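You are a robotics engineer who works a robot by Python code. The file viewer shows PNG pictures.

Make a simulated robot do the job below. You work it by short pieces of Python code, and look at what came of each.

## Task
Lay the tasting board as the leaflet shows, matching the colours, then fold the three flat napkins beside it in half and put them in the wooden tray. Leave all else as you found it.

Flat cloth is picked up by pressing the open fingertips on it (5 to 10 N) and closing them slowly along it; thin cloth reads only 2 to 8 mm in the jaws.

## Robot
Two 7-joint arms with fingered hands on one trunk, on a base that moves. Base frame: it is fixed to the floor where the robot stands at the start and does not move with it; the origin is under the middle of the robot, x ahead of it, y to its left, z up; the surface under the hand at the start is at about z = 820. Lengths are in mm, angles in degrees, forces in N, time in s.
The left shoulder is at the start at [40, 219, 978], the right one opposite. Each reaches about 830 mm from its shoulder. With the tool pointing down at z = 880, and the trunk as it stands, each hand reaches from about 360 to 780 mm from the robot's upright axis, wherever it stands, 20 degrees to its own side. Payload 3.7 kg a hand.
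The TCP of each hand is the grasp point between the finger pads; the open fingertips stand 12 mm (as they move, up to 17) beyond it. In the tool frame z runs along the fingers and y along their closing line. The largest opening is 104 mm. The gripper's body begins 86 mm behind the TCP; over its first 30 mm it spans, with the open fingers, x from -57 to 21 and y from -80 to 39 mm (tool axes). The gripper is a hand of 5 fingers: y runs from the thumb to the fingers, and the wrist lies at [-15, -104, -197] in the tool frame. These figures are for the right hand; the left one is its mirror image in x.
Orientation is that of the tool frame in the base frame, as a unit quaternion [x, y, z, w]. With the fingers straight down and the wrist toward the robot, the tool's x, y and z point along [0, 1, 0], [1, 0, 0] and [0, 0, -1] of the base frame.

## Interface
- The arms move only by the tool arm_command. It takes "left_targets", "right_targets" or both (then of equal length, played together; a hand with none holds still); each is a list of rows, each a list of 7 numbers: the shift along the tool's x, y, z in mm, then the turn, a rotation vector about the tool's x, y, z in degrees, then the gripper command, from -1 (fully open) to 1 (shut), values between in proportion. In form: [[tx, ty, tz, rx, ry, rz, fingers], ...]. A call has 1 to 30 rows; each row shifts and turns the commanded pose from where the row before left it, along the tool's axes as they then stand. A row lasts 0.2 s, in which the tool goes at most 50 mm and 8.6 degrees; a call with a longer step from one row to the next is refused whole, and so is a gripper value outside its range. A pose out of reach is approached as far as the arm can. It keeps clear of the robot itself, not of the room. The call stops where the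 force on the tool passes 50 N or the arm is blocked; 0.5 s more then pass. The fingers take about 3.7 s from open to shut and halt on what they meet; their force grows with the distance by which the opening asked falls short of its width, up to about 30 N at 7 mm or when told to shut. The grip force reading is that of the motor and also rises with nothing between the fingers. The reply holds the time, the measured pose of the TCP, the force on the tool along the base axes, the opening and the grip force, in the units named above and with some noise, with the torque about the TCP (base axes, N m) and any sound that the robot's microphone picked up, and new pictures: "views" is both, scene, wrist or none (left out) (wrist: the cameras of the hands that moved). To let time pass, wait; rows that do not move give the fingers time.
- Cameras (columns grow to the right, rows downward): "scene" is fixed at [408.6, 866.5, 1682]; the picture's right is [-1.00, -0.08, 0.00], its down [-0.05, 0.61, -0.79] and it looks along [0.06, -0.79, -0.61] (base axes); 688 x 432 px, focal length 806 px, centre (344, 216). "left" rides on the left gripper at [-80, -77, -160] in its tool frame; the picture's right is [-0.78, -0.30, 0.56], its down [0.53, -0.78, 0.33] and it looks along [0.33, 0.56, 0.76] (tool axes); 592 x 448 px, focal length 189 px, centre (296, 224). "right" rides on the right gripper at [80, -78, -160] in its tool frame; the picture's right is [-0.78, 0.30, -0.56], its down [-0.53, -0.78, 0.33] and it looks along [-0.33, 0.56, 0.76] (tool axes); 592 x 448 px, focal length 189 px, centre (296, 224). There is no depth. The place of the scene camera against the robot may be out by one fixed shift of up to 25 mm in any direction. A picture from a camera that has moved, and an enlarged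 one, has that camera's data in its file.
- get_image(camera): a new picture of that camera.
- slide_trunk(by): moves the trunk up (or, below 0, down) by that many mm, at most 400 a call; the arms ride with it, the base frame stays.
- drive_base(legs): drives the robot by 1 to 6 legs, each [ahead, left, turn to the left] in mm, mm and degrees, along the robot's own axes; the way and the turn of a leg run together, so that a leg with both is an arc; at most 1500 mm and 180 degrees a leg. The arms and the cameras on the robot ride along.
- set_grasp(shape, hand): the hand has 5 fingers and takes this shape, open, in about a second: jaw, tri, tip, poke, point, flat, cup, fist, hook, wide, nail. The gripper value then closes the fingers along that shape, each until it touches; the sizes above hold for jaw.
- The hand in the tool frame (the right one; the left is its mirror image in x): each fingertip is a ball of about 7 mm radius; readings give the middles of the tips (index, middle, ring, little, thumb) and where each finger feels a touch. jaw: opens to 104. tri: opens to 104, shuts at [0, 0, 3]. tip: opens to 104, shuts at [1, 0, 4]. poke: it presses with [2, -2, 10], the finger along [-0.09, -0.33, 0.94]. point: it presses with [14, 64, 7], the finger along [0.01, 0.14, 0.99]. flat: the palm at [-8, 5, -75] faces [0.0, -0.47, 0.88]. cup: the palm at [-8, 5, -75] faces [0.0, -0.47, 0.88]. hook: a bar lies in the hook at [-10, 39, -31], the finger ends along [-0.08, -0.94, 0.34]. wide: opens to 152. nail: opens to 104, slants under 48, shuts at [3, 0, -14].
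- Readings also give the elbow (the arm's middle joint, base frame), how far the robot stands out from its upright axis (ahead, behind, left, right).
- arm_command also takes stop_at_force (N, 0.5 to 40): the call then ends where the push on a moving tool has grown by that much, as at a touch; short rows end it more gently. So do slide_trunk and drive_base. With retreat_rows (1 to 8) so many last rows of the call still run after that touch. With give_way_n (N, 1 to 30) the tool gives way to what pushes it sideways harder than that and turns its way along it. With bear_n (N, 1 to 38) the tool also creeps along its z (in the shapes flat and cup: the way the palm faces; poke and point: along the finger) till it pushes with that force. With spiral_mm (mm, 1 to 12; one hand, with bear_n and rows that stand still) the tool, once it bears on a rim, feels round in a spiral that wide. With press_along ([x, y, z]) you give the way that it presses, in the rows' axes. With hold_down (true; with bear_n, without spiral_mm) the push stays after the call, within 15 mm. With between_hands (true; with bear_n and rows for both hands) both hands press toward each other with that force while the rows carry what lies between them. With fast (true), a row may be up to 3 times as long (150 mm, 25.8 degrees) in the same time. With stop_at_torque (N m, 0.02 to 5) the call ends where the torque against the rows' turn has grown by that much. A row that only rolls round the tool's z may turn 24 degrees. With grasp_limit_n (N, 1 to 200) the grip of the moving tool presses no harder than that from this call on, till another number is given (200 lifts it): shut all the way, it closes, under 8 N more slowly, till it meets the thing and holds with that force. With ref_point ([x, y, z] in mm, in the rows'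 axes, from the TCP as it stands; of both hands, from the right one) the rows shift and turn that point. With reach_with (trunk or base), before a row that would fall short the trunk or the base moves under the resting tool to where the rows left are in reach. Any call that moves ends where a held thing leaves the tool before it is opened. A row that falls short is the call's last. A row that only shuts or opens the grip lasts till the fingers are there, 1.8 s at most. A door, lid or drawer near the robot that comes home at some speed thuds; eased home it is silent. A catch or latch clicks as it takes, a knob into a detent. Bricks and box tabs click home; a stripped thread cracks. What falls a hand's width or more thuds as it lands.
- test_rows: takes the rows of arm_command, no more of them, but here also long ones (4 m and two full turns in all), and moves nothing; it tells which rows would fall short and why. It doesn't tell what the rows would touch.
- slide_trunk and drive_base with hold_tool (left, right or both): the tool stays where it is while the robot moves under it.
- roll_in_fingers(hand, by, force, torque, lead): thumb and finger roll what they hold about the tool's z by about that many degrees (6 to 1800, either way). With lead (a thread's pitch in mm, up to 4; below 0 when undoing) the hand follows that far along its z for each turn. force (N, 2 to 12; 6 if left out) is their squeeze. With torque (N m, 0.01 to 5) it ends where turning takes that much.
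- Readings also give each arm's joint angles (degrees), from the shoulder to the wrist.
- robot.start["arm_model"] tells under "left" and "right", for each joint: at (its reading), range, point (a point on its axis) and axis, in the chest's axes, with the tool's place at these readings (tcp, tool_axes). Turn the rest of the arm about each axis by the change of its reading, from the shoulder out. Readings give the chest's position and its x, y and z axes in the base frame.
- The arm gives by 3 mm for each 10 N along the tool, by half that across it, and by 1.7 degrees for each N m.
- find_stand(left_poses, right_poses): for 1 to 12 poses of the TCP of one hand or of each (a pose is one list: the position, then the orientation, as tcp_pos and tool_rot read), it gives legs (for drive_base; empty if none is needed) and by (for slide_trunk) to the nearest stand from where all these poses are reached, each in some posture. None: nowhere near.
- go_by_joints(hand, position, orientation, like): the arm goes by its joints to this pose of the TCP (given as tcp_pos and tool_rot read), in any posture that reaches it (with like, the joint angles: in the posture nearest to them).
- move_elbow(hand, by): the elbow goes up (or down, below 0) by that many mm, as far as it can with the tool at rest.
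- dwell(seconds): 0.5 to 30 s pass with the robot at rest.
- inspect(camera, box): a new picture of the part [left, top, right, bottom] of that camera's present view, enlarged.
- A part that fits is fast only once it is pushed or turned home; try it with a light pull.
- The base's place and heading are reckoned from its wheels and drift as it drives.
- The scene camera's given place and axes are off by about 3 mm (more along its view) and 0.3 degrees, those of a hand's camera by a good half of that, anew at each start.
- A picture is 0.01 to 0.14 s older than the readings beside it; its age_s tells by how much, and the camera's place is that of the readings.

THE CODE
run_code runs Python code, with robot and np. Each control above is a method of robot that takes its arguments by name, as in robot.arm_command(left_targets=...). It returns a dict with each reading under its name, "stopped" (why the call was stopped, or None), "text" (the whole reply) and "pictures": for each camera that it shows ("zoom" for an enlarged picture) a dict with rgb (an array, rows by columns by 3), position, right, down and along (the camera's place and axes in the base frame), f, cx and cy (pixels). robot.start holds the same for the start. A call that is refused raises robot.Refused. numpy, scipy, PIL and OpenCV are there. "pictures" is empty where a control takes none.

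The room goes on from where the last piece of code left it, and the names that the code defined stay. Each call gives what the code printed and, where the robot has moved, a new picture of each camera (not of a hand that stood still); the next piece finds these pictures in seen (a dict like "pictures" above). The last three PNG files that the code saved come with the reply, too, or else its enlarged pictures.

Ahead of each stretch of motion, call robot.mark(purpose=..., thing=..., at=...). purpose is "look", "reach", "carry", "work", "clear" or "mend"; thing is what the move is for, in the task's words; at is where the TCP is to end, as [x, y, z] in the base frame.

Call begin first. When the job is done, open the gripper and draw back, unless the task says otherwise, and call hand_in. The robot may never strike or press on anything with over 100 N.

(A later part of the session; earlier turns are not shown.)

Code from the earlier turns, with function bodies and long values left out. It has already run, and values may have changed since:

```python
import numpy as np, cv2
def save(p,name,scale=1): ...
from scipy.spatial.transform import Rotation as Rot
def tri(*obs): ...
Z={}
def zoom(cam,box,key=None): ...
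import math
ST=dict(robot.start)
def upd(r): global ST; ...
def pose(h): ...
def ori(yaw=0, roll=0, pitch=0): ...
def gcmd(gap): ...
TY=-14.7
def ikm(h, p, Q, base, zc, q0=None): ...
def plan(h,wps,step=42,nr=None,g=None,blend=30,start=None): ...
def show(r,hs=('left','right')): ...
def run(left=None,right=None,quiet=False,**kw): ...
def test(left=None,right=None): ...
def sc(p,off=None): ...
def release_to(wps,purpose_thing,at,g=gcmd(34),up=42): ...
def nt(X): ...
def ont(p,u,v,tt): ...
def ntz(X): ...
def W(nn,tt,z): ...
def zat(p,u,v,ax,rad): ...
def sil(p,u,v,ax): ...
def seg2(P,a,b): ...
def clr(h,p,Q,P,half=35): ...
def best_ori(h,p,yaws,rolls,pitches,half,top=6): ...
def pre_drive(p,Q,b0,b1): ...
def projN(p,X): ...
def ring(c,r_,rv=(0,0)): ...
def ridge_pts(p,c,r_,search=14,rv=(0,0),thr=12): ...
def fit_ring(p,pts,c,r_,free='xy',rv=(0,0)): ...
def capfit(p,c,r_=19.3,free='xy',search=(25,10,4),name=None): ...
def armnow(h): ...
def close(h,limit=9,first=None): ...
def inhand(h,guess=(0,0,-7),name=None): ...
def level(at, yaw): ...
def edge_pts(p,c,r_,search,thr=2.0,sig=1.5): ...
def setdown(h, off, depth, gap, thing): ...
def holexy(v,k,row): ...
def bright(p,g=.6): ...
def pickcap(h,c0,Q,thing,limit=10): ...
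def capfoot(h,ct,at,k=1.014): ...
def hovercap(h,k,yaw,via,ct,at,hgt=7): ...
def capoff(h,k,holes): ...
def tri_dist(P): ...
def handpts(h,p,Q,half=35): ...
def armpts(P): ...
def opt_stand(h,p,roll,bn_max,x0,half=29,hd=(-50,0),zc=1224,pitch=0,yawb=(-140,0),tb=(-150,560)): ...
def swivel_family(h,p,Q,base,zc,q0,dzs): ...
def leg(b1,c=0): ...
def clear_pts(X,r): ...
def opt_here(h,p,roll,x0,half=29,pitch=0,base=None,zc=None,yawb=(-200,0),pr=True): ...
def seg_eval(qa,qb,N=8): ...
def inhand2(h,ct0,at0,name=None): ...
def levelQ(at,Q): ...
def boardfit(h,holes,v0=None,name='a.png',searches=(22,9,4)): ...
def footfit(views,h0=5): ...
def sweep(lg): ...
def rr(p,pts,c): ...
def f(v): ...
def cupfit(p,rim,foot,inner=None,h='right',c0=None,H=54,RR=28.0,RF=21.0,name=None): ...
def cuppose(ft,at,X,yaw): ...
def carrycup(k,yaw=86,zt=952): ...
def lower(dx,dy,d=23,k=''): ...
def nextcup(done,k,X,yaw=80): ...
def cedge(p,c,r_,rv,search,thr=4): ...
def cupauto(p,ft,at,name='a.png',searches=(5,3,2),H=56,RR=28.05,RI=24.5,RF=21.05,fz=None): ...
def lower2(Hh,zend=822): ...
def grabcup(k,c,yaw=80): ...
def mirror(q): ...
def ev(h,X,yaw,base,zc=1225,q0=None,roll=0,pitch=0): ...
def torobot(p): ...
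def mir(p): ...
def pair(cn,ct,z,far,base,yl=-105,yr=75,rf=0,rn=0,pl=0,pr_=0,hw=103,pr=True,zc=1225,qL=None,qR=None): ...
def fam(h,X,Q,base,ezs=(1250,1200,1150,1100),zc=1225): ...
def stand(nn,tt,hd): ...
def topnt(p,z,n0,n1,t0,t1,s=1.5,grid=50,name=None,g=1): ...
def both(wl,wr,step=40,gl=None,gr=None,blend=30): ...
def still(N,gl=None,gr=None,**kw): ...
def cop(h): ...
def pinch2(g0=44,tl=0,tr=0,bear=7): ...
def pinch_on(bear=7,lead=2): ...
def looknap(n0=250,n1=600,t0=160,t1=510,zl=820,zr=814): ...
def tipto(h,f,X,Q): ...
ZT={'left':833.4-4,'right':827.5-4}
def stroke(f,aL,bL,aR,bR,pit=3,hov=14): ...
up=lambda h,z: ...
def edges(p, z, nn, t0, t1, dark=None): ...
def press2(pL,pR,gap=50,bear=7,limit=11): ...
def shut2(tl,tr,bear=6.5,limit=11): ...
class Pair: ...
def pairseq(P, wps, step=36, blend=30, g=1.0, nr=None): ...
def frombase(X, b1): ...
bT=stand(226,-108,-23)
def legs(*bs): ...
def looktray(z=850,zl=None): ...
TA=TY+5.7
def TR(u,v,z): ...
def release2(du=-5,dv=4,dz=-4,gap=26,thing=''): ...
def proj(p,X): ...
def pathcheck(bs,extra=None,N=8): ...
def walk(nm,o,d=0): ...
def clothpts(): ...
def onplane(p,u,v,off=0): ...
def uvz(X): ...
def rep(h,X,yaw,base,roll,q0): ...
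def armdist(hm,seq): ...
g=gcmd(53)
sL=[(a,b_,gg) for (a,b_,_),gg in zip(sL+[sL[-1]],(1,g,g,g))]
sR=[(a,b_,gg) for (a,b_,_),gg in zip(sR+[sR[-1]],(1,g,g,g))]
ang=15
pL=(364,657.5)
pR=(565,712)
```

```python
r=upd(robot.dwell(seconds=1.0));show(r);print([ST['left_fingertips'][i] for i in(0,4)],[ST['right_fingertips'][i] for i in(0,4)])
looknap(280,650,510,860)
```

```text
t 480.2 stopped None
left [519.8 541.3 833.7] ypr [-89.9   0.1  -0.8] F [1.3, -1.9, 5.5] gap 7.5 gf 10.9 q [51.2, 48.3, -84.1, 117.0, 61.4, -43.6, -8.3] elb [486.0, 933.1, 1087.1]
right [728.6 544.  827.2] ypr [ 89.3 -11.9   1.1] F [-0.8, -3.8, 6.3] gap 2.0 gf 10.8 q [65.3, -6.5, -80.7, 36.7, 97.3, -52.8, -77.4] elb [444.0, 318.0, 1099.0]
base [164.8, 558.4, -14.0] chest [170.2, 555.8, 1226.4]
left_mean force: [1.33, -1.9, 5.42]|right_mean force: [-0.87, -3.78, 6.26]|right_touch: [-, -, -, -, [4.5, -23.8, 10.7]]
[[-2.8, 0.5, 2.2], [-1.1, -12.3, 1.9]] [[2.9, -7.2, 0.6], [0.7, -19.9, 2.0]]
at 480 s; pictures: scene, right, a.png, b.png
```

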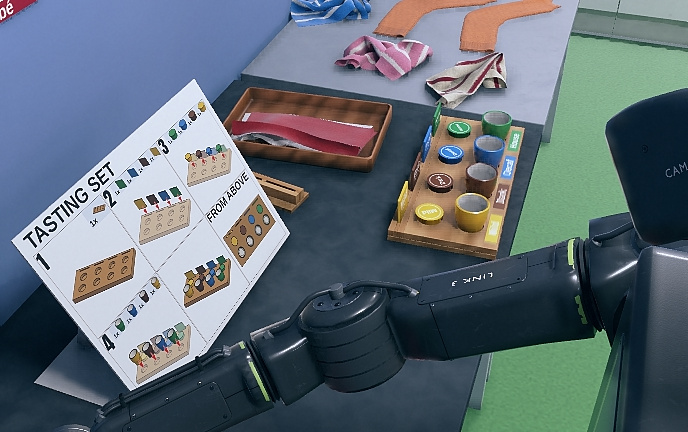

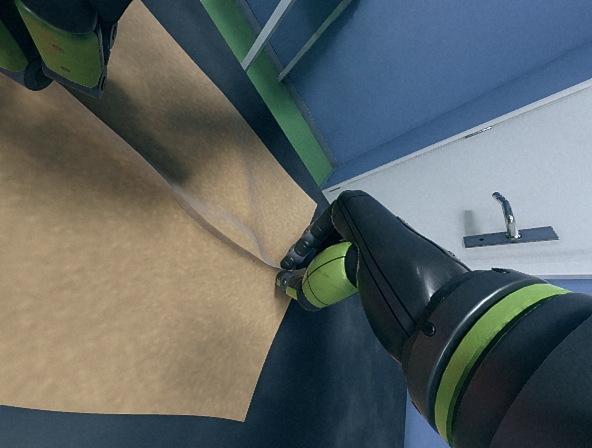

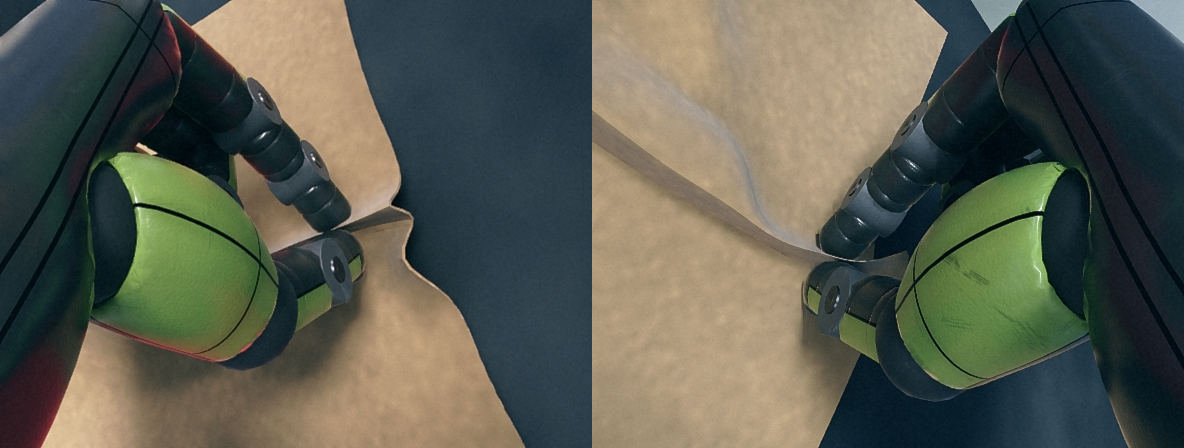

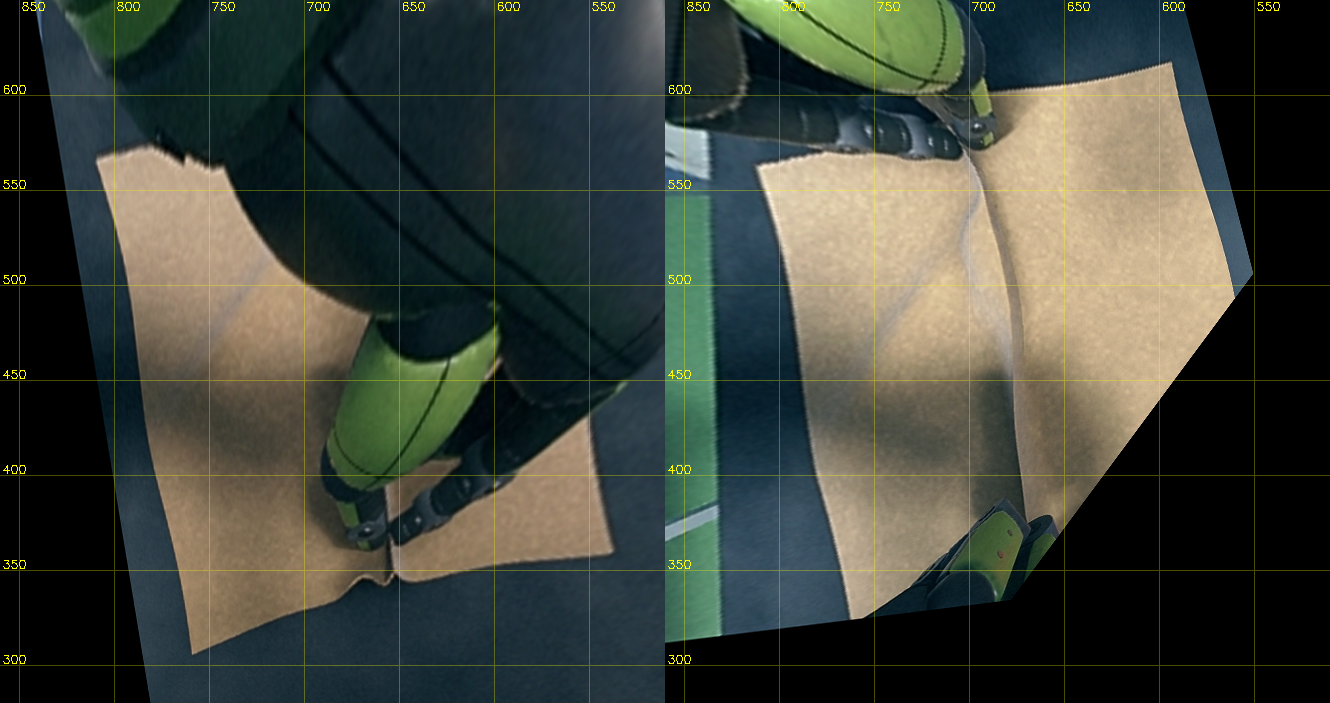

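```python
robot.mark(purpose='work',thing='tan napkin',at=[float(x) for x in pose('right')[0]+[0,0,32]])
P=Pair();P.roll=12;sL,sR=pairseq(P,[(P.c,P.a,12),(P.c+[0,0,32],P.a,12)],nr=5)
r=run(left=sL,right=sR,grasp_limit_n=9)
print([ST['left_fingertips'][i] for i in(0,4)],[ST['right_fingertips'][i] for i in(0,4)])
looknap(280,650,510,860)
```

```text
t 481.7 stopped None
left [518.8 543.6 862.8] ypr [-89.8  -0.1  -0.5] F [-0.3, 0.2, -0.2] gap 3.5 gf 8.9 q [53.8, 49.6, -82.4, 120.9, 63.4, -47.2, -6.3] elb [489.0, 936.9, 1099.0]
right [727.8 545.4 856.5] ypr [ 89.4 -11.8   0.9] F [0.1, -0.3, 0.0] gap 2.0 gf 4.2 q [67.5, -3.5, -80.5, 44.0, 96.0, -54.2, -71.6] elb [447.0, 300.0, 1109.0]
base [164.8, 558.4, -14.0] chest [171.5, 556.9, 1226.2]
left joints allow a turn about the tool's z of: [200.0, -120.0]|right joints allow a turn about the tool's z of: [30.0, -10.0]
[[-3.3, 1.1, 3.1], [-0.9, -12.2, 2.5]] [[3.5, -4.2, 0.0], [-0.9, -18.9, 2.3]]
at 482 s; pictures: scene, right, left, a.png, b.png
```

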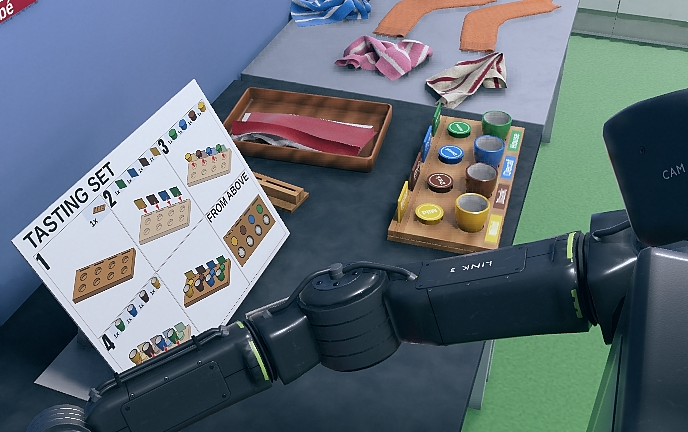

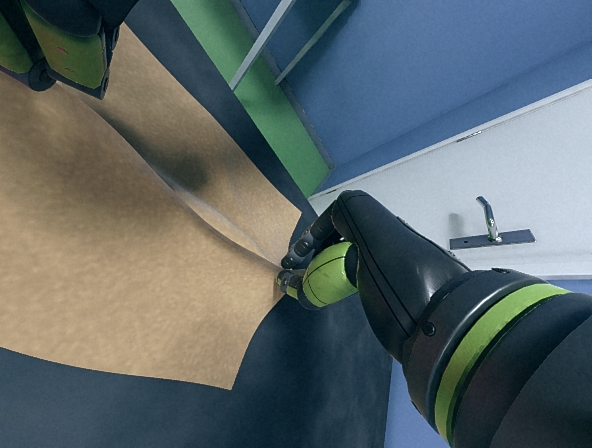

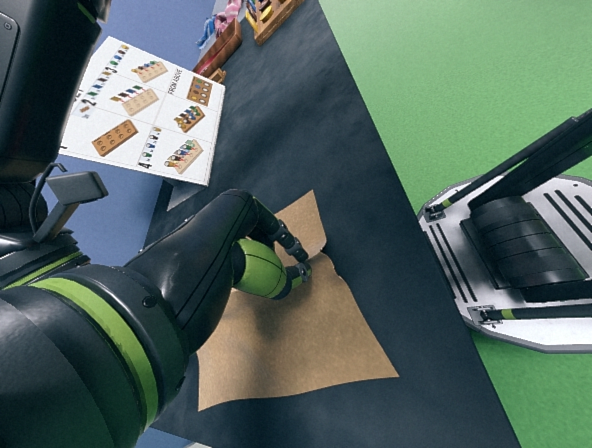

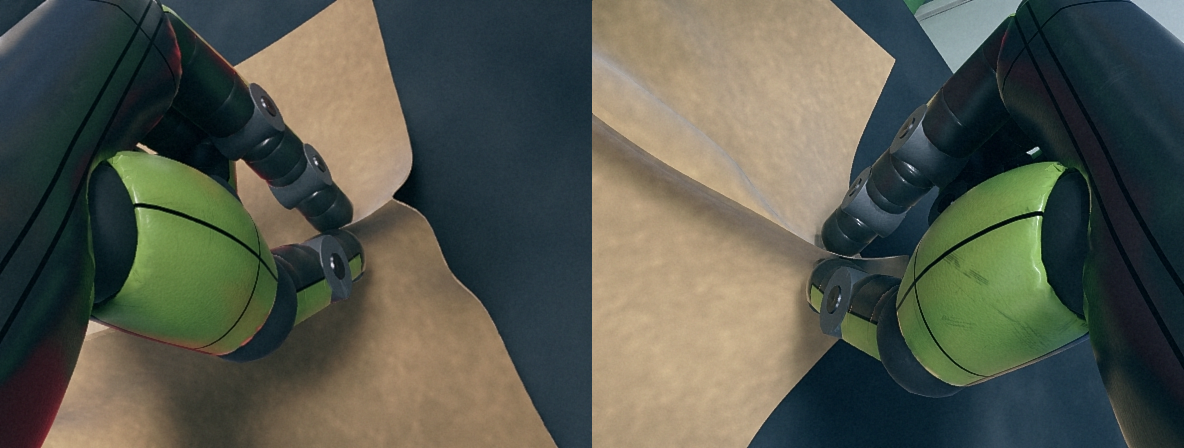

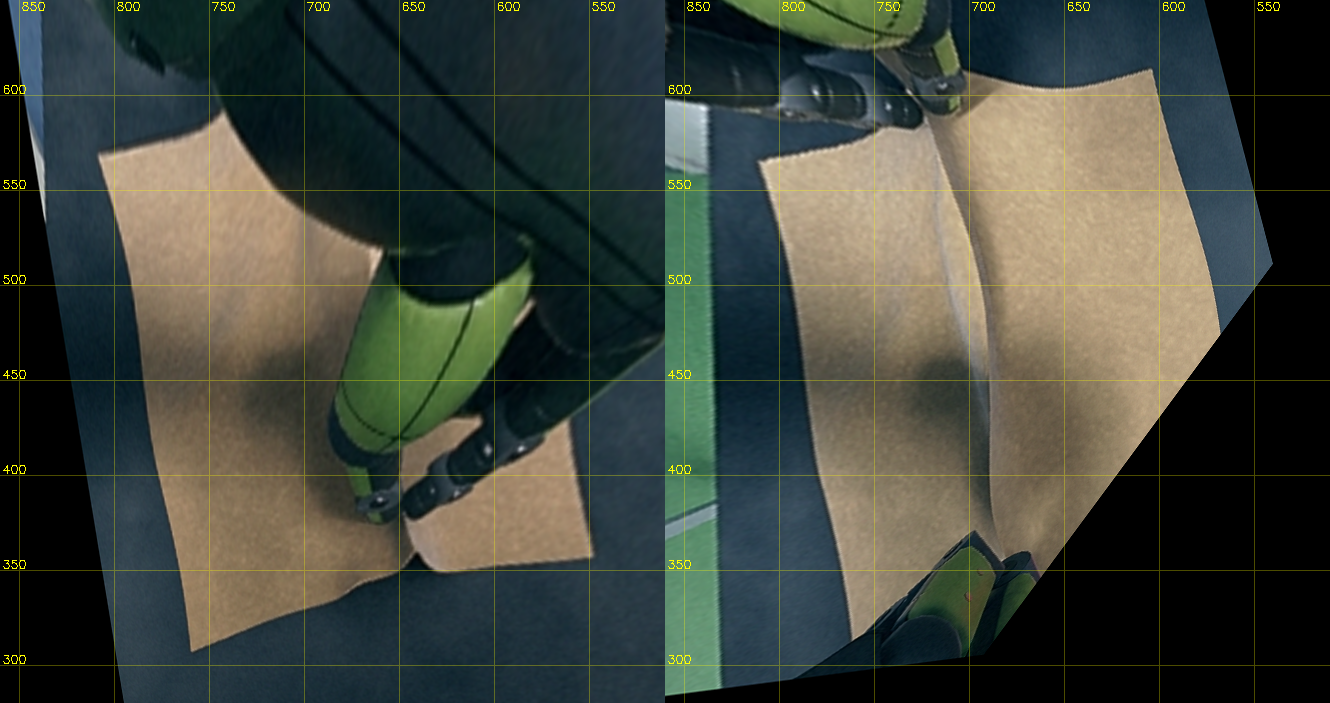

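```python
P=Pair();P.roll=12;C,da=frombase(W(668,-385,1046),bT);print(ntz(P.c),ntz(C),P.a,TA+da)
sL,sR=pairseq(P,[(P.c,P.a,12),(P.c+W(-10,0,135),P.a,12),(C,TA+da+2,11)],step=30,blend=40)
r=test(left=sL,right=sR)
for h,s in(('left',sL),('right',sR)):
    print(h,[round(clear_pts(*handpts(h,x[0],x[1],5))['leaf']) for x in s])
def cp(pl_,pr_):
    c=(pl_+pr_)/2;u=pr_-pl_;u[2]=0;u/=np.linalg.norm(u);v=np.array([-u[1],u[0],0])
    return np.array([c+a*u+b_*v-[0,0,z] for a in(-135,0,135) for b_ in(-20,20) for z in(0,60,140)])
print('cloth',[round(clear_pts(cp(a[0],b_[0]),np.full(18,5.))['leaf']) for a,b_ in zip(sL,sR)])
```

```text
[464.7 684.8 859.6] [ 497.6  377.5 1046. ] 0.4934442742507144 0.0
TEST every row is in reach
left fingertips at the last pose, as now bent (base frame): [[469.0, 234.0, 1046.0], [480.0, 238.0, 1108.0], [498.0, 241.0, 1115.0], [509.0, 242.0, 1119.0], [472.0, 247.0, 1047.0]]
right fingertips at the last pose, as now bent (base frame): [[678.0, 237.0, 1040.0], [678.0, 239.0, 1097.0], [693.0, 237.0, 1108.0], [703.0, 237.0, 1115.0], [683.0, 223.0, 1040.0]]
left [338, 348, 359, 370, 375, 365, 348, 333, 319, 307, 298, 290, 284, 282, 280, 278, 278]
right [246, 255, 265, 275, 277, 265, 246, 227, 208, 189, 173, 160, 148, 134, 125, 121, 120]
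cloth [300, 301, 302, 301, 294, 272, 245, 218, 192, 165, 139, 113, 87, 63, 42, 32, 30]
at 484 s; pictures: scene
```

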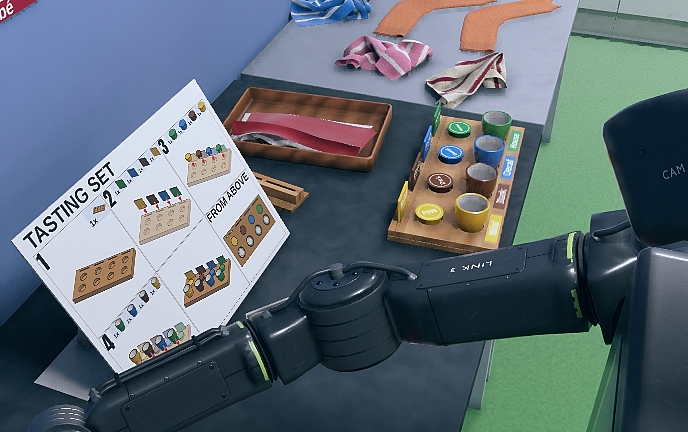

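```python
C,da=frombase(W(650,-385,1048),bT)
sL,sR=pairseq(P,[(P.c,P.a,12),(P.c+W(-10,0,135),P.a,12),(C,TA+da+2,11)],step=30,blend=40)
r=test(left=sL,right=sR)
if 'every row' in r['text']:
    robot.mark(purpose='carry',thing='tan napkin',at=[float(x) for x in sR[-1][0]])
    r=run(left=sL,right=sR,grasp_limit_n=8);armnow('right');armnow('left')
    print([ST['left_fingertips'][i] for i in(0,4)],[ST['right_fingertips'][i] for i in(0,4)])
    a=zoom('right',[130,170,330,320],'z1');b_=zoom('left',[215,215,395,351],'z2')
    save(np.hstack([bright(b_,.8),bright(a,.8)]),'a.png')
    pathcheck([stand(10,175,-21.5),bT],clothpts(),N=6)
```

```text
TEST every row is in reach
left fingertips at the last pose, as now bent (base frame): [[451.0, 235.0, 1048.0], [462.0, 239.0, 1110.0], [480.0, 243.0, 1117.0], [491.0, 243.0, 1121.0], [454.0, 249.0, 1048.0]]
right fingertips at the last pose, as now bent (base frame): [[660.0, 239.0, 1042.0], [660.0, 241.0, 1099.0], [676.0, 238.0, 1110.0], [685.0, 239.0, 1117.0], [665.0, 225.0, 1042.0]]
t 488.7 stopped None
left [ 454.3  236.7 1050.7] ypr [-88.5  -0.   -0.5] F [-0.4, 0.1, -0.4] gap 0.0 gf 7.9 q [87.7, -7.1, -84.3, 89.9, 72.2, -61.5, 25.5] elb [548.0, 625.9, 1219.0]
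right [ 662.4  241.2 1043.7] ypr [ 90.9 -10.9   0.5] F [0.4, -0.2, -0.2] gap 2.0 gf 3.5 q [81.8, 40.1, -72.3, 70.5, 112.9, -81.0, -79.8] elb [353.1, 88.1, 1200.0]
base [164.8, 558.4, -14.0] chest [170.8, 552.5, 1229.7]
left joints allow a turn about the tool's z of: [70.0, -60.0]|right joints allow a turn about the tool's z of: [110.0, -100.0]
clear: hand leaf 135 strut 163 wall 309 | arm leaf 189 strut 215 wall 297 elbow ntz [ 322.  174. 1199.]
clear: hand leaf 294 strut 300 wall 495 | arm leaf 386 strut 410 wall 496 elbow ntz [ 375.  744. 1219.]
[[-6.8, -2.8, 2.6], [3.7, -10.0, 1.5]] [[3.3, -3.6, 1.1], [-0.9, -18.9, 2.3]]
[ 20. 501.] -16 leg 375  | left hand lf 295 w 499 | left arm lf 382 w 489 | right hand lf 133 w 313 | right arm lf 191 w 301 | cloth lf 48 w 318
[ 21. 419.] -17 leg 433  | left hand lf 297 w 505 | left arm lf 371 w 485 | right hand lf 134 w 320 | right arm lf 194 w 309 | cloth lf 49 w 323
[ 19. 338.] -18 leg 499  | left hand lf 302 w 514 | left arm lf 344 w 483 | right hand lf 137 w 327 | right arm lf 199 w 319 | cloth lf 53 w 330
[ 16. 256.] -20 leg 570  | left hand lf 309 w 525 | left arm lf 336 w 483 | right hand lf 142 w 336 | right arm lf 214 w 331 | cloth lf 59 w 340
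[ 10. 175.] -22 leg 644  | left hand lf 333 w 538 | left arm lf 336 w 486 | right hand lf 156 w 348 | right arm lf 259 w 346 | cloth lf 78 w 353
[ 54. 119.] -22 leg 677  | left hand lf 320 w 496 | left arm lf 295 w 441 | right hand lf 142 w 305 | right arm lf 266 w 304 | cloth lf 89 w 311
[97. 62.] -22 leg 717  | left hand lf 321 w 454 | left arm lf 255 w 397 | right hand lf 158 w 263 | right arm lf 289 w 263 | cloth lf 138 w 269
[140.   6.] -22 leg 761  | left hand lf 320 w 412 | left arm lf 215 w 354 | right hand lf 198 w 221 | right arm lf 325 w 221 | cloth lf 197 w 227
[183. -51.] -23 leg 809  | left hand lf 323 w 371 | left arm lf 176 w 310 | right hand lf 250 w 179 | right arm lf 370 w 180 | cloth lf 257 w 185
[ 226. -108.] -23 leg 861  | left hand lf 339 w 330 | left arm lf 141 w 267 | right hand lf 304 w 138 | right arm lf 423 w 140 | cloth lf 319 w 144
at 489 s; pictures: scene, right, left, a.png
```

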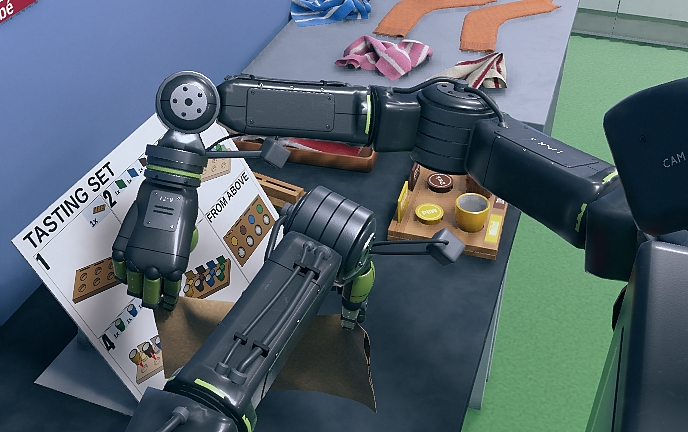

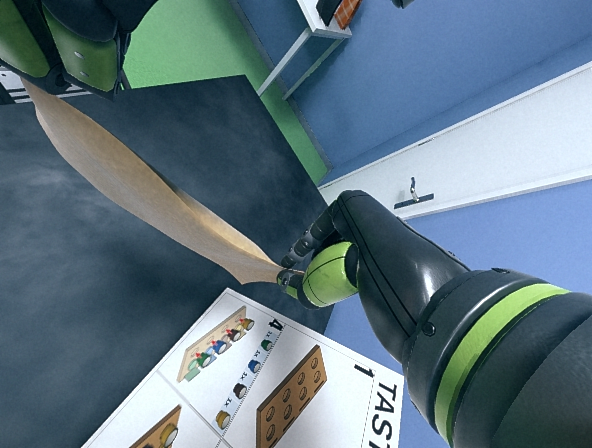

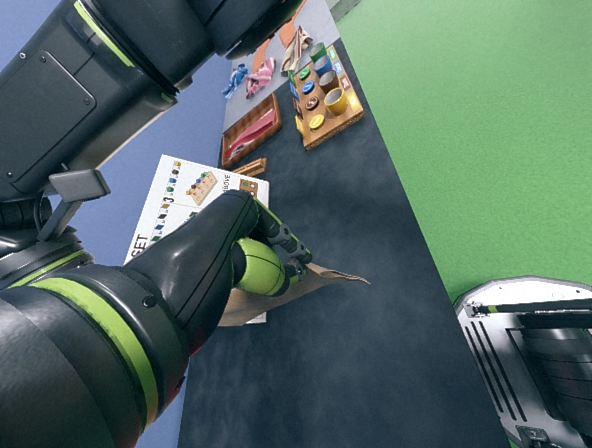

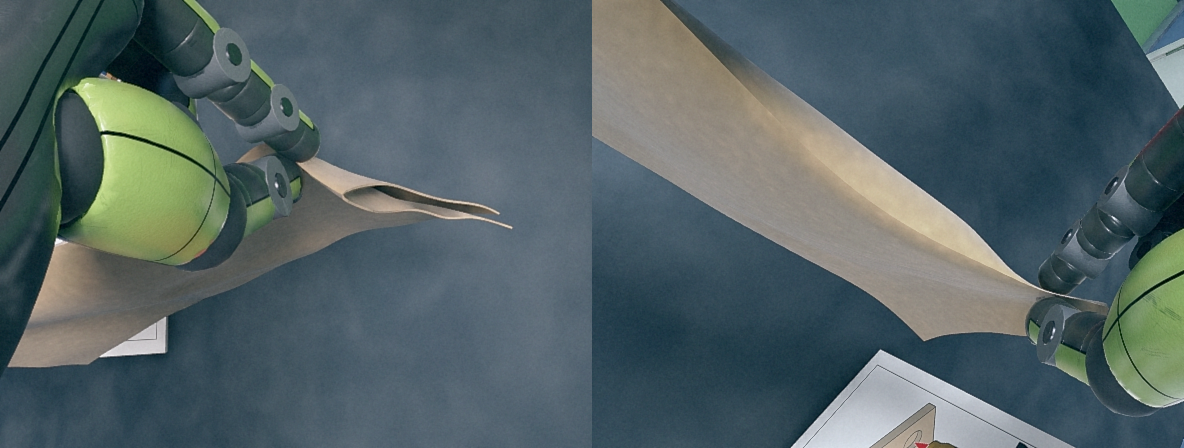

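```python
r=upd(robot.arm_command(left_targets=[[0,0,0,0,0,0,1]]*2,grasp_limit_n=5));show(r)
print([ST['left_fingertips'][i] for i in(0,4)],[ST['right_fingertips'][i] for i in(0,4)])
a=zoom('right',[255,240,325,293],'z1');b_=zoom('left',[275,235,345,288],'z2')
save(np.hstack([bright(b_,.8),bright(a,.8)]),'a.png')
c=zoom('scene',[130,270,400,432],'z3');save(bright(c,.7),'c.png')
```

```text
t 492.3 stopped None
left [ 454.2  236.3 1050.6] ypr [-88.5  -0.   -0.5] F [-0.4, 0.3, -0.4] gap 0.0 gf 4.8 q [87.7, -7.2, -84.3, 89.8, 72.1, -61.4, 25.5] elb [548.0, 625.9, 1219.0]
right [ 662.3  241.2 1043.6] ypr [ 90.9 -10.9   0.5] F [0.2, -0.2, 0.2] gap 2.0 gf 3.2 q [81.7, 40.1, -72.3, 70.5, 112.9, -81.0, -79.8] elb [353.1, 88.1, 1200.0]
base [164.8, 558.4, -14.0] chest [170.8, 552.6, 1229.7]
left_mean force: [-0.44, 0.2, -0.44]|right_mean force: [0.25, -0.19, -0.05]|left joints allow a turn about the tool's z of: [70.0, -60.0]
[[-3.0, -2.1, 2.1], [6.8, -10.0, 2.4]] [[3.3, -3.6, 1.1], [-0.9, -18.9, 2.3]]
at 493 s; pictures: scene, a.png, c.png
```

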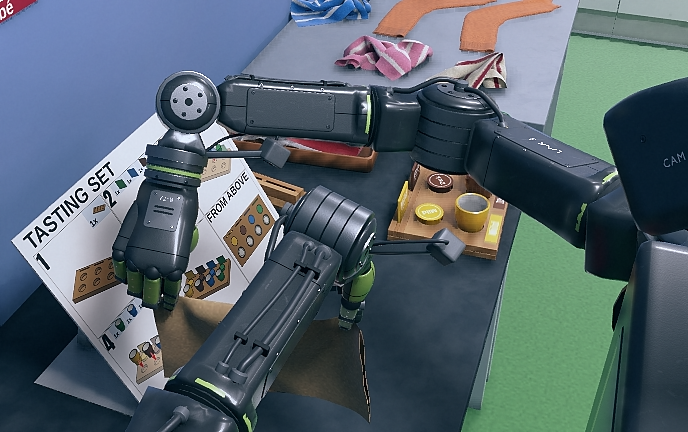

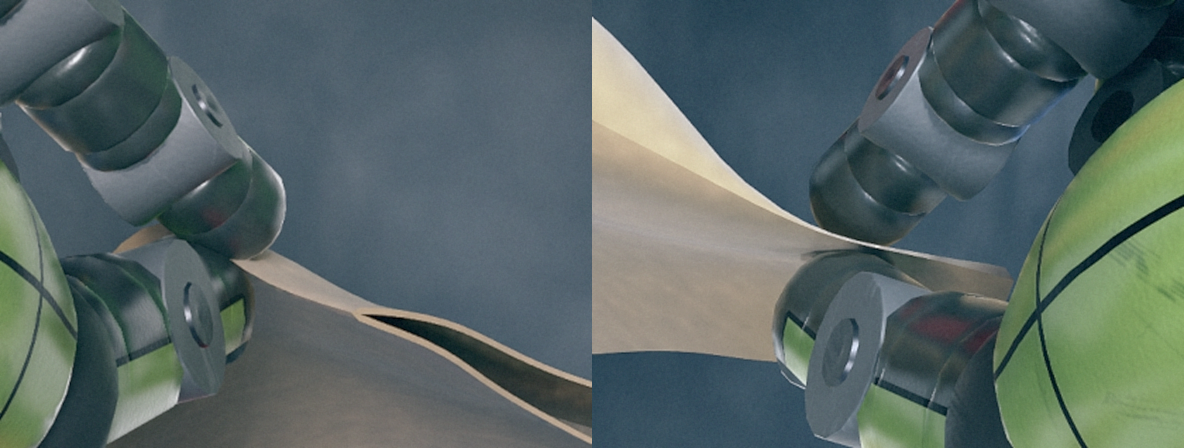

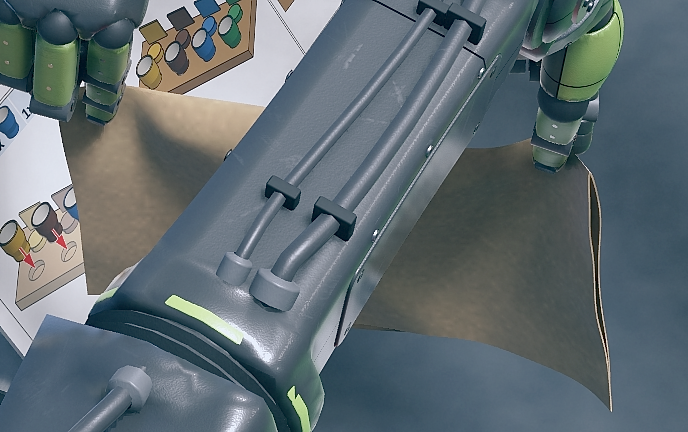

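```python
b_=zoom('left',[335,255,385,293],'z2');c=zoom('scene',[340,380,400,432],'z4');a=zoom('right',[215,260,275,305],'z1');d=zoom('scene',[145,350,205,400],'z5')
save(np.hstack([bright(b_,.8),bright(a,.8)]),'a.png');save(np.hstack([bright(c,.6),bright(d,.6)]),'c.png')
pl=robot.get_image(camera='left')['pictures']['left'];pr=robot.get_image(camera='right')['pictures']['right'];ps=sc(robot.get_image(camera='scene')['pictures']['scene'])
P=Pair();u_=(P.pr-P.pl);u_[2]=0;u_/=np.linalg.norm(u_);v_=np.array([-u_[1],u_[0],0])
for obs in([(Z['z3'] and sc(Z['z3']),611,410),(pl,367,283)],[(sc(Z['z3']),87,294),(pr,242,284)]):
    X,e=tri(*obs);D=X-P.c;print(np.round([D@u_,D@v_,D[2]]),X[2].round(),np.round(e,1))
```

```text
[-126.   17. -168.] 879.0 [6.4 6.4]
[ 129.  -14. -139.] 908.0 [3.1 3.1]
at 497 s; pictures: a.png, c.png
```

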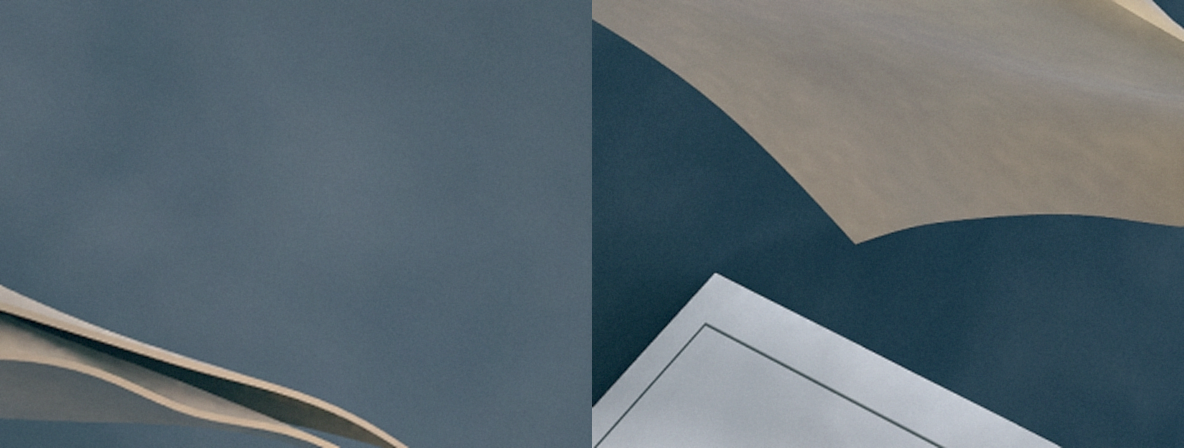

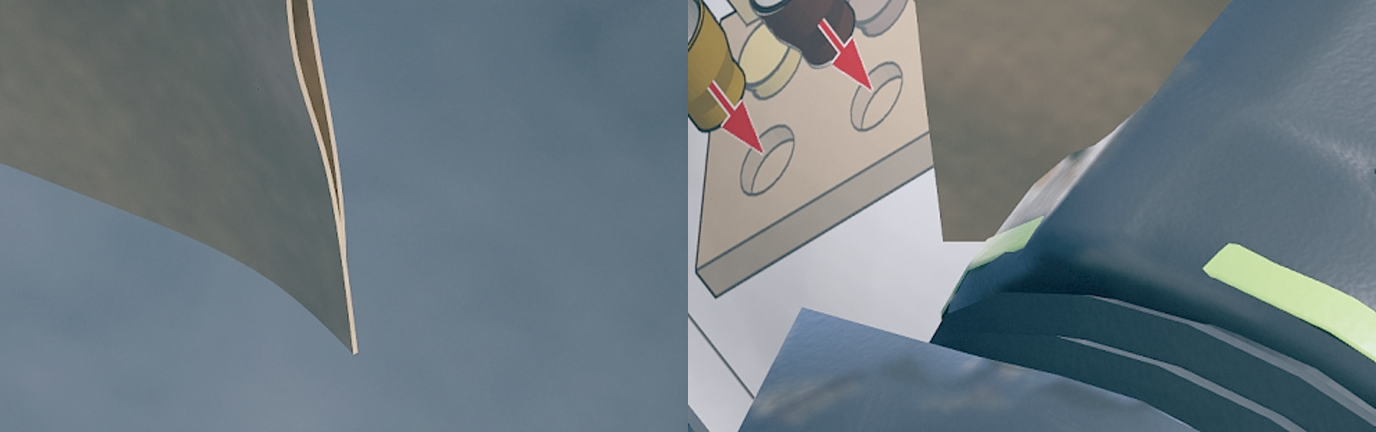

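```python
b_=zoom('left',[295,245,395,321],'z2');c=zoom('scene',[320,320,420,432],'z4')
save(bright(b_,.8),'a.png');save(bright(c,.6),'c.png')
print(b_['rgb'].shape,c['rgb'].shape)
```

```text
(448, 592, 3) (432, 688, 3)
at 499 s; pictures: a.png, c.png
```

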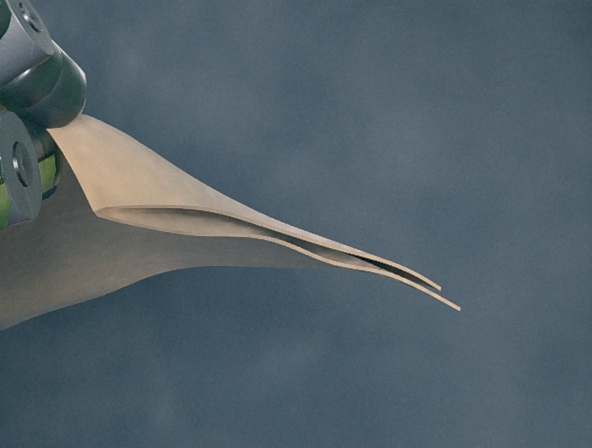

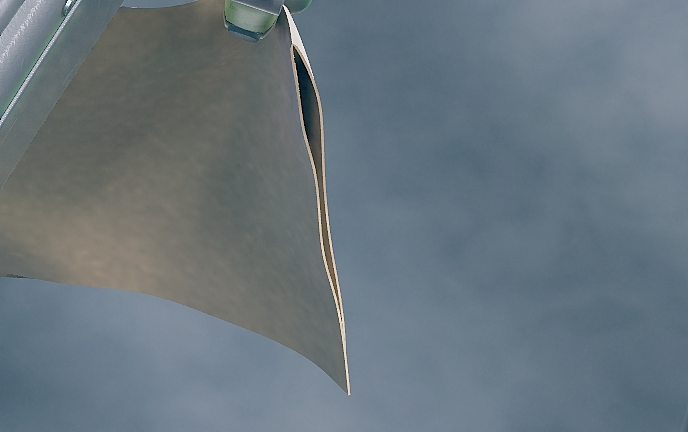

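```python
for obs in([(sc(Z['z4']),349,394),(Z['z2'],460,309)],[(sc(Z['z4']),295,45),(Z['z2'],97,213)]):
    X,e=tri(*obs);D=X-P.c;print(np.round([D@u_,D@v_,D[2]]),X[2].round(),np.round(e,1),ntz(X).round())
print(onplane(sc(Z['z4']),60,283,0),onplane(sc(Z['z4']),60,283,10))
print([ST['left_fingertips'][i] for i in(0,4)])
```

```text
[-129.   43. -132.] 915.0 [4.9 4.9] [343. 379. 915.]
[-113.   29.    4.] 1051.0 [4.1 4.1] [ 363.  370. 1051.]
[ -41.    0. -142.] [ -42.   10. -130.]
[[-3.0, -2.1, 2.1], [6.8, -10.0, 2.4]]
at 499 s; pictures: none, as the robot has not moved
```

```python
bs=[stand(10,175,-21.5),stand(229,-112,-23)]
robot.mark(purpose='carry',thing='tan napkin',at=[float(x) for x in W(755,-370,1044)])
r=upd(robot.drive_base(legs=legs(*bs)));show(r)
print(ntz(pose('left')[0]),ntz(pose('right')[0]));print([ST['left_fingertips'][i] for i in(0,4)],[ST['right_fingertips'][i] for i in(0,4)])
pl,pr=looktray()
a=zoom('right',[130,170,330,320],'z1');b_=zoom('left',[215,215,395,351],'z2')
save(np.hstack([bright(b_,.8),bright(a,.8)]),'a.png')
```

```text
t 504.8 stopped None
left [ 429.9 -529.3 1050.3] ypr [-97.5   0.   -0.3] F [-0.7, 0.4, -0.1] gap 0.0 gf 5.0 q [87.7, -7.2, -84.3, 89.9, 72.1, -61.5, 25.5] elb [584.1, -159.1, 1219.0]
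right [ 636.8 -556.8 1043.4] ypr [ 81.7 -10.8   0.4] F [0.2, -0.2, 0.0] gap 2.0 gf 3.6 q [81.7, 40.1, -72.3, 70.6, 112.9, -81.0, -79.8] elb [306.0, -659.1, 1199.2]
base [196.7, -164.8, -23.2] chest [200.2, -172.6, 1229.5]
[ 550.1 -402.9 1050.3] [ 757.2 -377.  1043.4]
[[-2.9, -4.4, 2.4], [7.3, -10.7, 1.3]] [[3.3, -3.6, 1.1], [-0.9, -18.9, 2.3]]
at 506 s; pictures: scene, right, left, b.png, a.png
```

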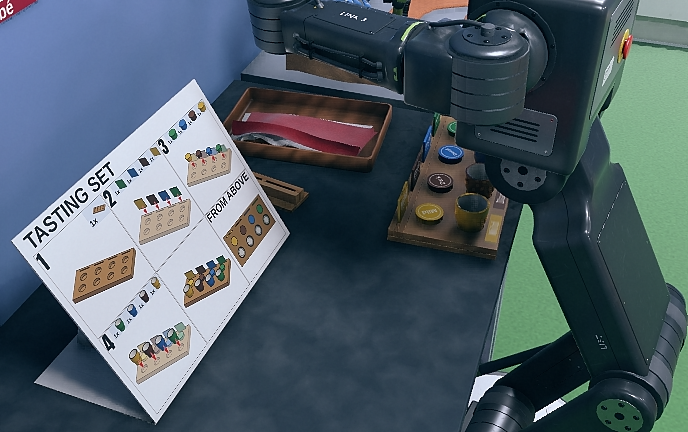

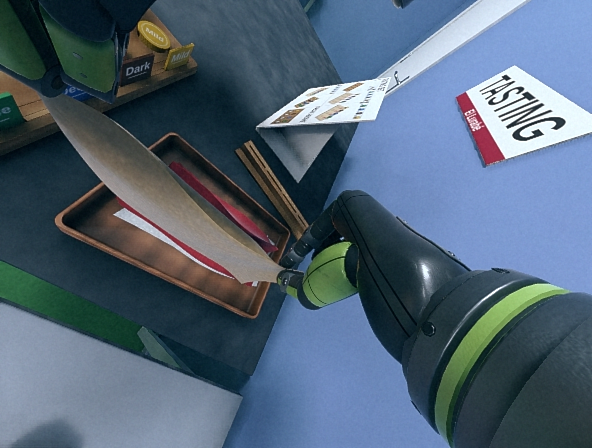

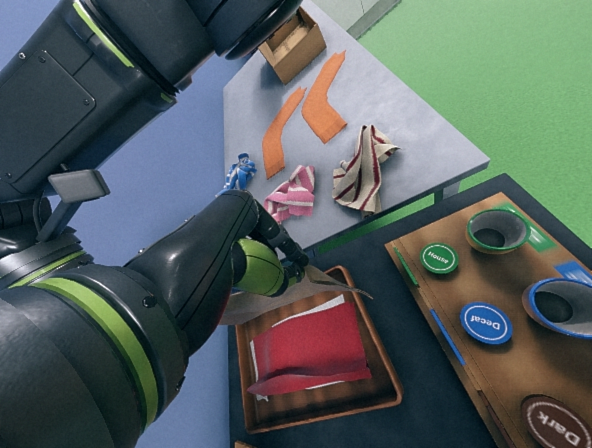

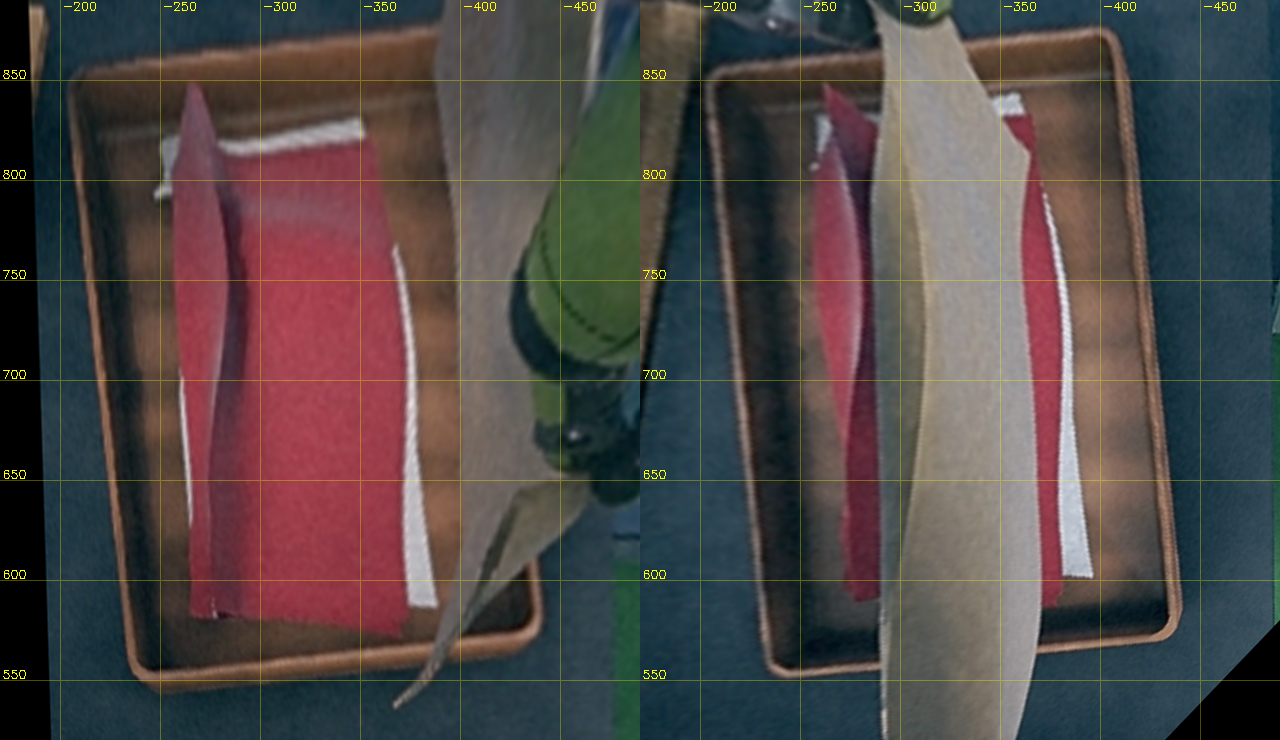

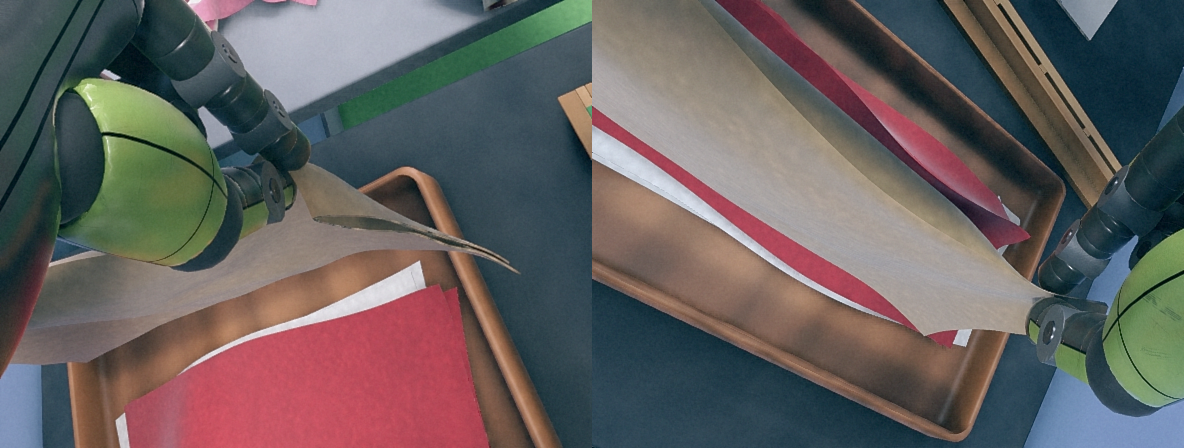

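```python
TC=W(712,-322,0)
class Pin:
    def __init__(s):
        s.off={h:(np.array(ST[h+'_fingertips'][0])+np.array(ST[h+'_fingertips'][4]))/2 for h in('left','right')}
        s.R={h:pose(h)[1] for h in s.off};s.p={h:pose(h)[0]+s.R[h].apply(s.off[h]) for h in s.off}
        s.c=(s.p['left']+s.p['right'])/2;d=s.p['right']-s.p['left'];s.a=math.degrees(math.atan2(d[1],d[0]));s.L=np.linalg.norm(d[:2])
    def at(s,c,a,yl=0,yr=0):
        Rz=Rot.from_euler('z',a-s.a,degrees=True);out=[]
        for h,y in(('left',yl),('right',yr)):
            Q=Rot.from_euler('z',y,degrees=True)*Rz*s.R[h];out.append((np.array(c,float)+Rz.apply(s.p[h]-s.c)-Q.apply(s.off[h]),Q))
        return out
P=Pin();print(uvz(P.c),P.a,P.L,TA)
wp=[(P.c,P.a,0,0),(TR(-8,-76,1030),TA,30,-5),(TR(0,-78,1002),TA,40,-8)]
sL,sR=pairseq(P,wp,step=34,blend=15);print(len(sL))
r=test(left=sL,right=sR)
fin=P.at(TR(0,52,866),TA,40,-8);b0=ST['robot x, y, heading']
for h,(X,Q) in zip(('left','right'),fin):
    q,e,Pm=ikm(h,X,Q,tuple(b0),1225,np.array(ST[h+'_joint angles']));print(h,q.round(),round(e),clr(h,X,Q,Pm,20))
A=[handpts(h,X,Q,10) for h,(X,Q) in zip(('left','right'),fin)];print('hand-hand',np.min(np.linalg.norm(A[0][0][:,None]-A[1][0][None],axis=2)-A[0][1][:,None]-A[1][1][None]))
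print(ntz(handpts('left',*fin[0],10)[0][-2]),ntz(np.array(ST['chest position'])))
```

```text
[ -64.1  -63.6 1045. ] -12.79548383324533 206.3841481780866 -9.0
10
TEST every row is in reach
left fingertips at the last pose, as now bent (base frame): [[491.0, -559.0, 1006.0], [500.0, -553.0, 1065.0], [512.0, -541.0, 1072.0], [520.0, -533.0, 1076.0], [494.0, -547.0, 1005.0]]
right fingertips at the last pose, as now bent (base frame): [[697.0, -576.0, 999.0], [697.0, -574.0, 1056.0], [712.0, -580.0, 1066.0], [722.0, -583.0, 1074.0], [698.0, -591.0, 999.0]]
left [ 60.   7. -90. 101.  26. -76.  66.] 0 hand leaf 206 strut 276 wall 272 | arm leaf 87 strut 93 wall 293
right [ 63.  14. -63.  46.  93. -68. -85.] 0 hand leaf 202 strut 259 wall 79 | arm leaf 272 strut 357 wall 90
hand-hand 63.40201161390354
[ 489.7 -298.9 1038.8] [ 237.4 -116.1 1229.5]
at 506 s; pictures: scene
```

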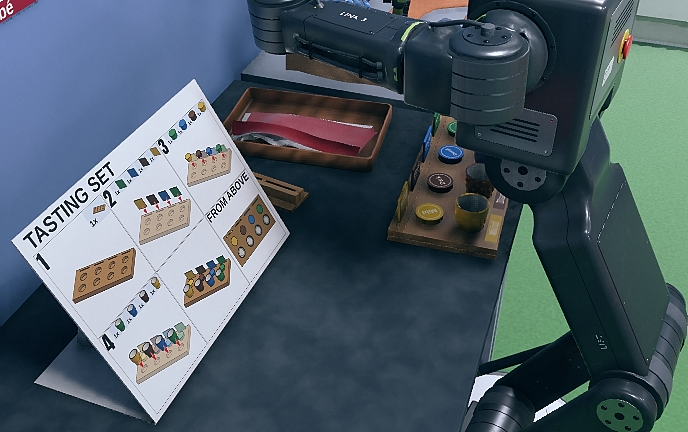

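```python
robot.mark(purpose='carry',thing='tan napkin',at=[float(x) for x in fin[1][0]])
r=run(left=sL,right=sR);armnow('right');armnow('left');print([ST['left_fingertips'][i] for i in(0,4)],[ST['right_fingertips'][i] for i in(0,4)])
a=zoom('right',[110,170,330,336],'z1');b_=zoom('left',[205,195,405,346],'z2')
save(np.hstack([bright(b_,.8),bright(a,.8)]),'a.png')
c=zoom('scene',[210,50,410,180],'z3');save(bright(c,.7),'c.png');pl,pr=looktray(868,872)
```

```text
t 509.1 stopped None
left [ 495.6 -560.2 1008.1] ypr [-53.8  -0.1  -0.3] F [-1.0, 0.0, 0.0] gap 0.0 gf 4.9 q [88.7, -14.8, -92.5, 79.2, 54.3, -72.0, 69.7] elb [557.9, -193.1, 1218.9]
right [ 700.5 -572.5 1000.5] ypr [ 77.7 -10.9   0.6] F [-0.1, -0.4, 0.0] gap 2.0 gf 3.6 q [80.7, 26.8, -72.0, 45.8, 109.9, -80.5, -89.1] elb [363.9, -615.1, 1187.0]
base [196.7, -164.8, -23.2] chest [200.6, -171.9, 1226.7]
left joints allow a turn about the tool's z of: [90.0, -20.0]|right joints allow a turn about the tool's z of: [110.0, -10.0]
clear: hand leaf 309 strut 395 wall 66 | arm leaf 412 strut 508 wall 77 elbow ntz [ 512. -503. 1185.]
clear: hand leaf 344 strut 420 wall 258 | arm leaf 149 strut 193 wall 278 elbow ntz [ 593.  -46. 1219.]
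[[-2.9, -4.4, 2.4], [6.7, -11.5, 3.3]] [[3.3, -3.6, 1.1], [-0.9, -18.9, 2.3]]
at 510 s; pictures: scene, right, left, a.png, c.png, b.png
```

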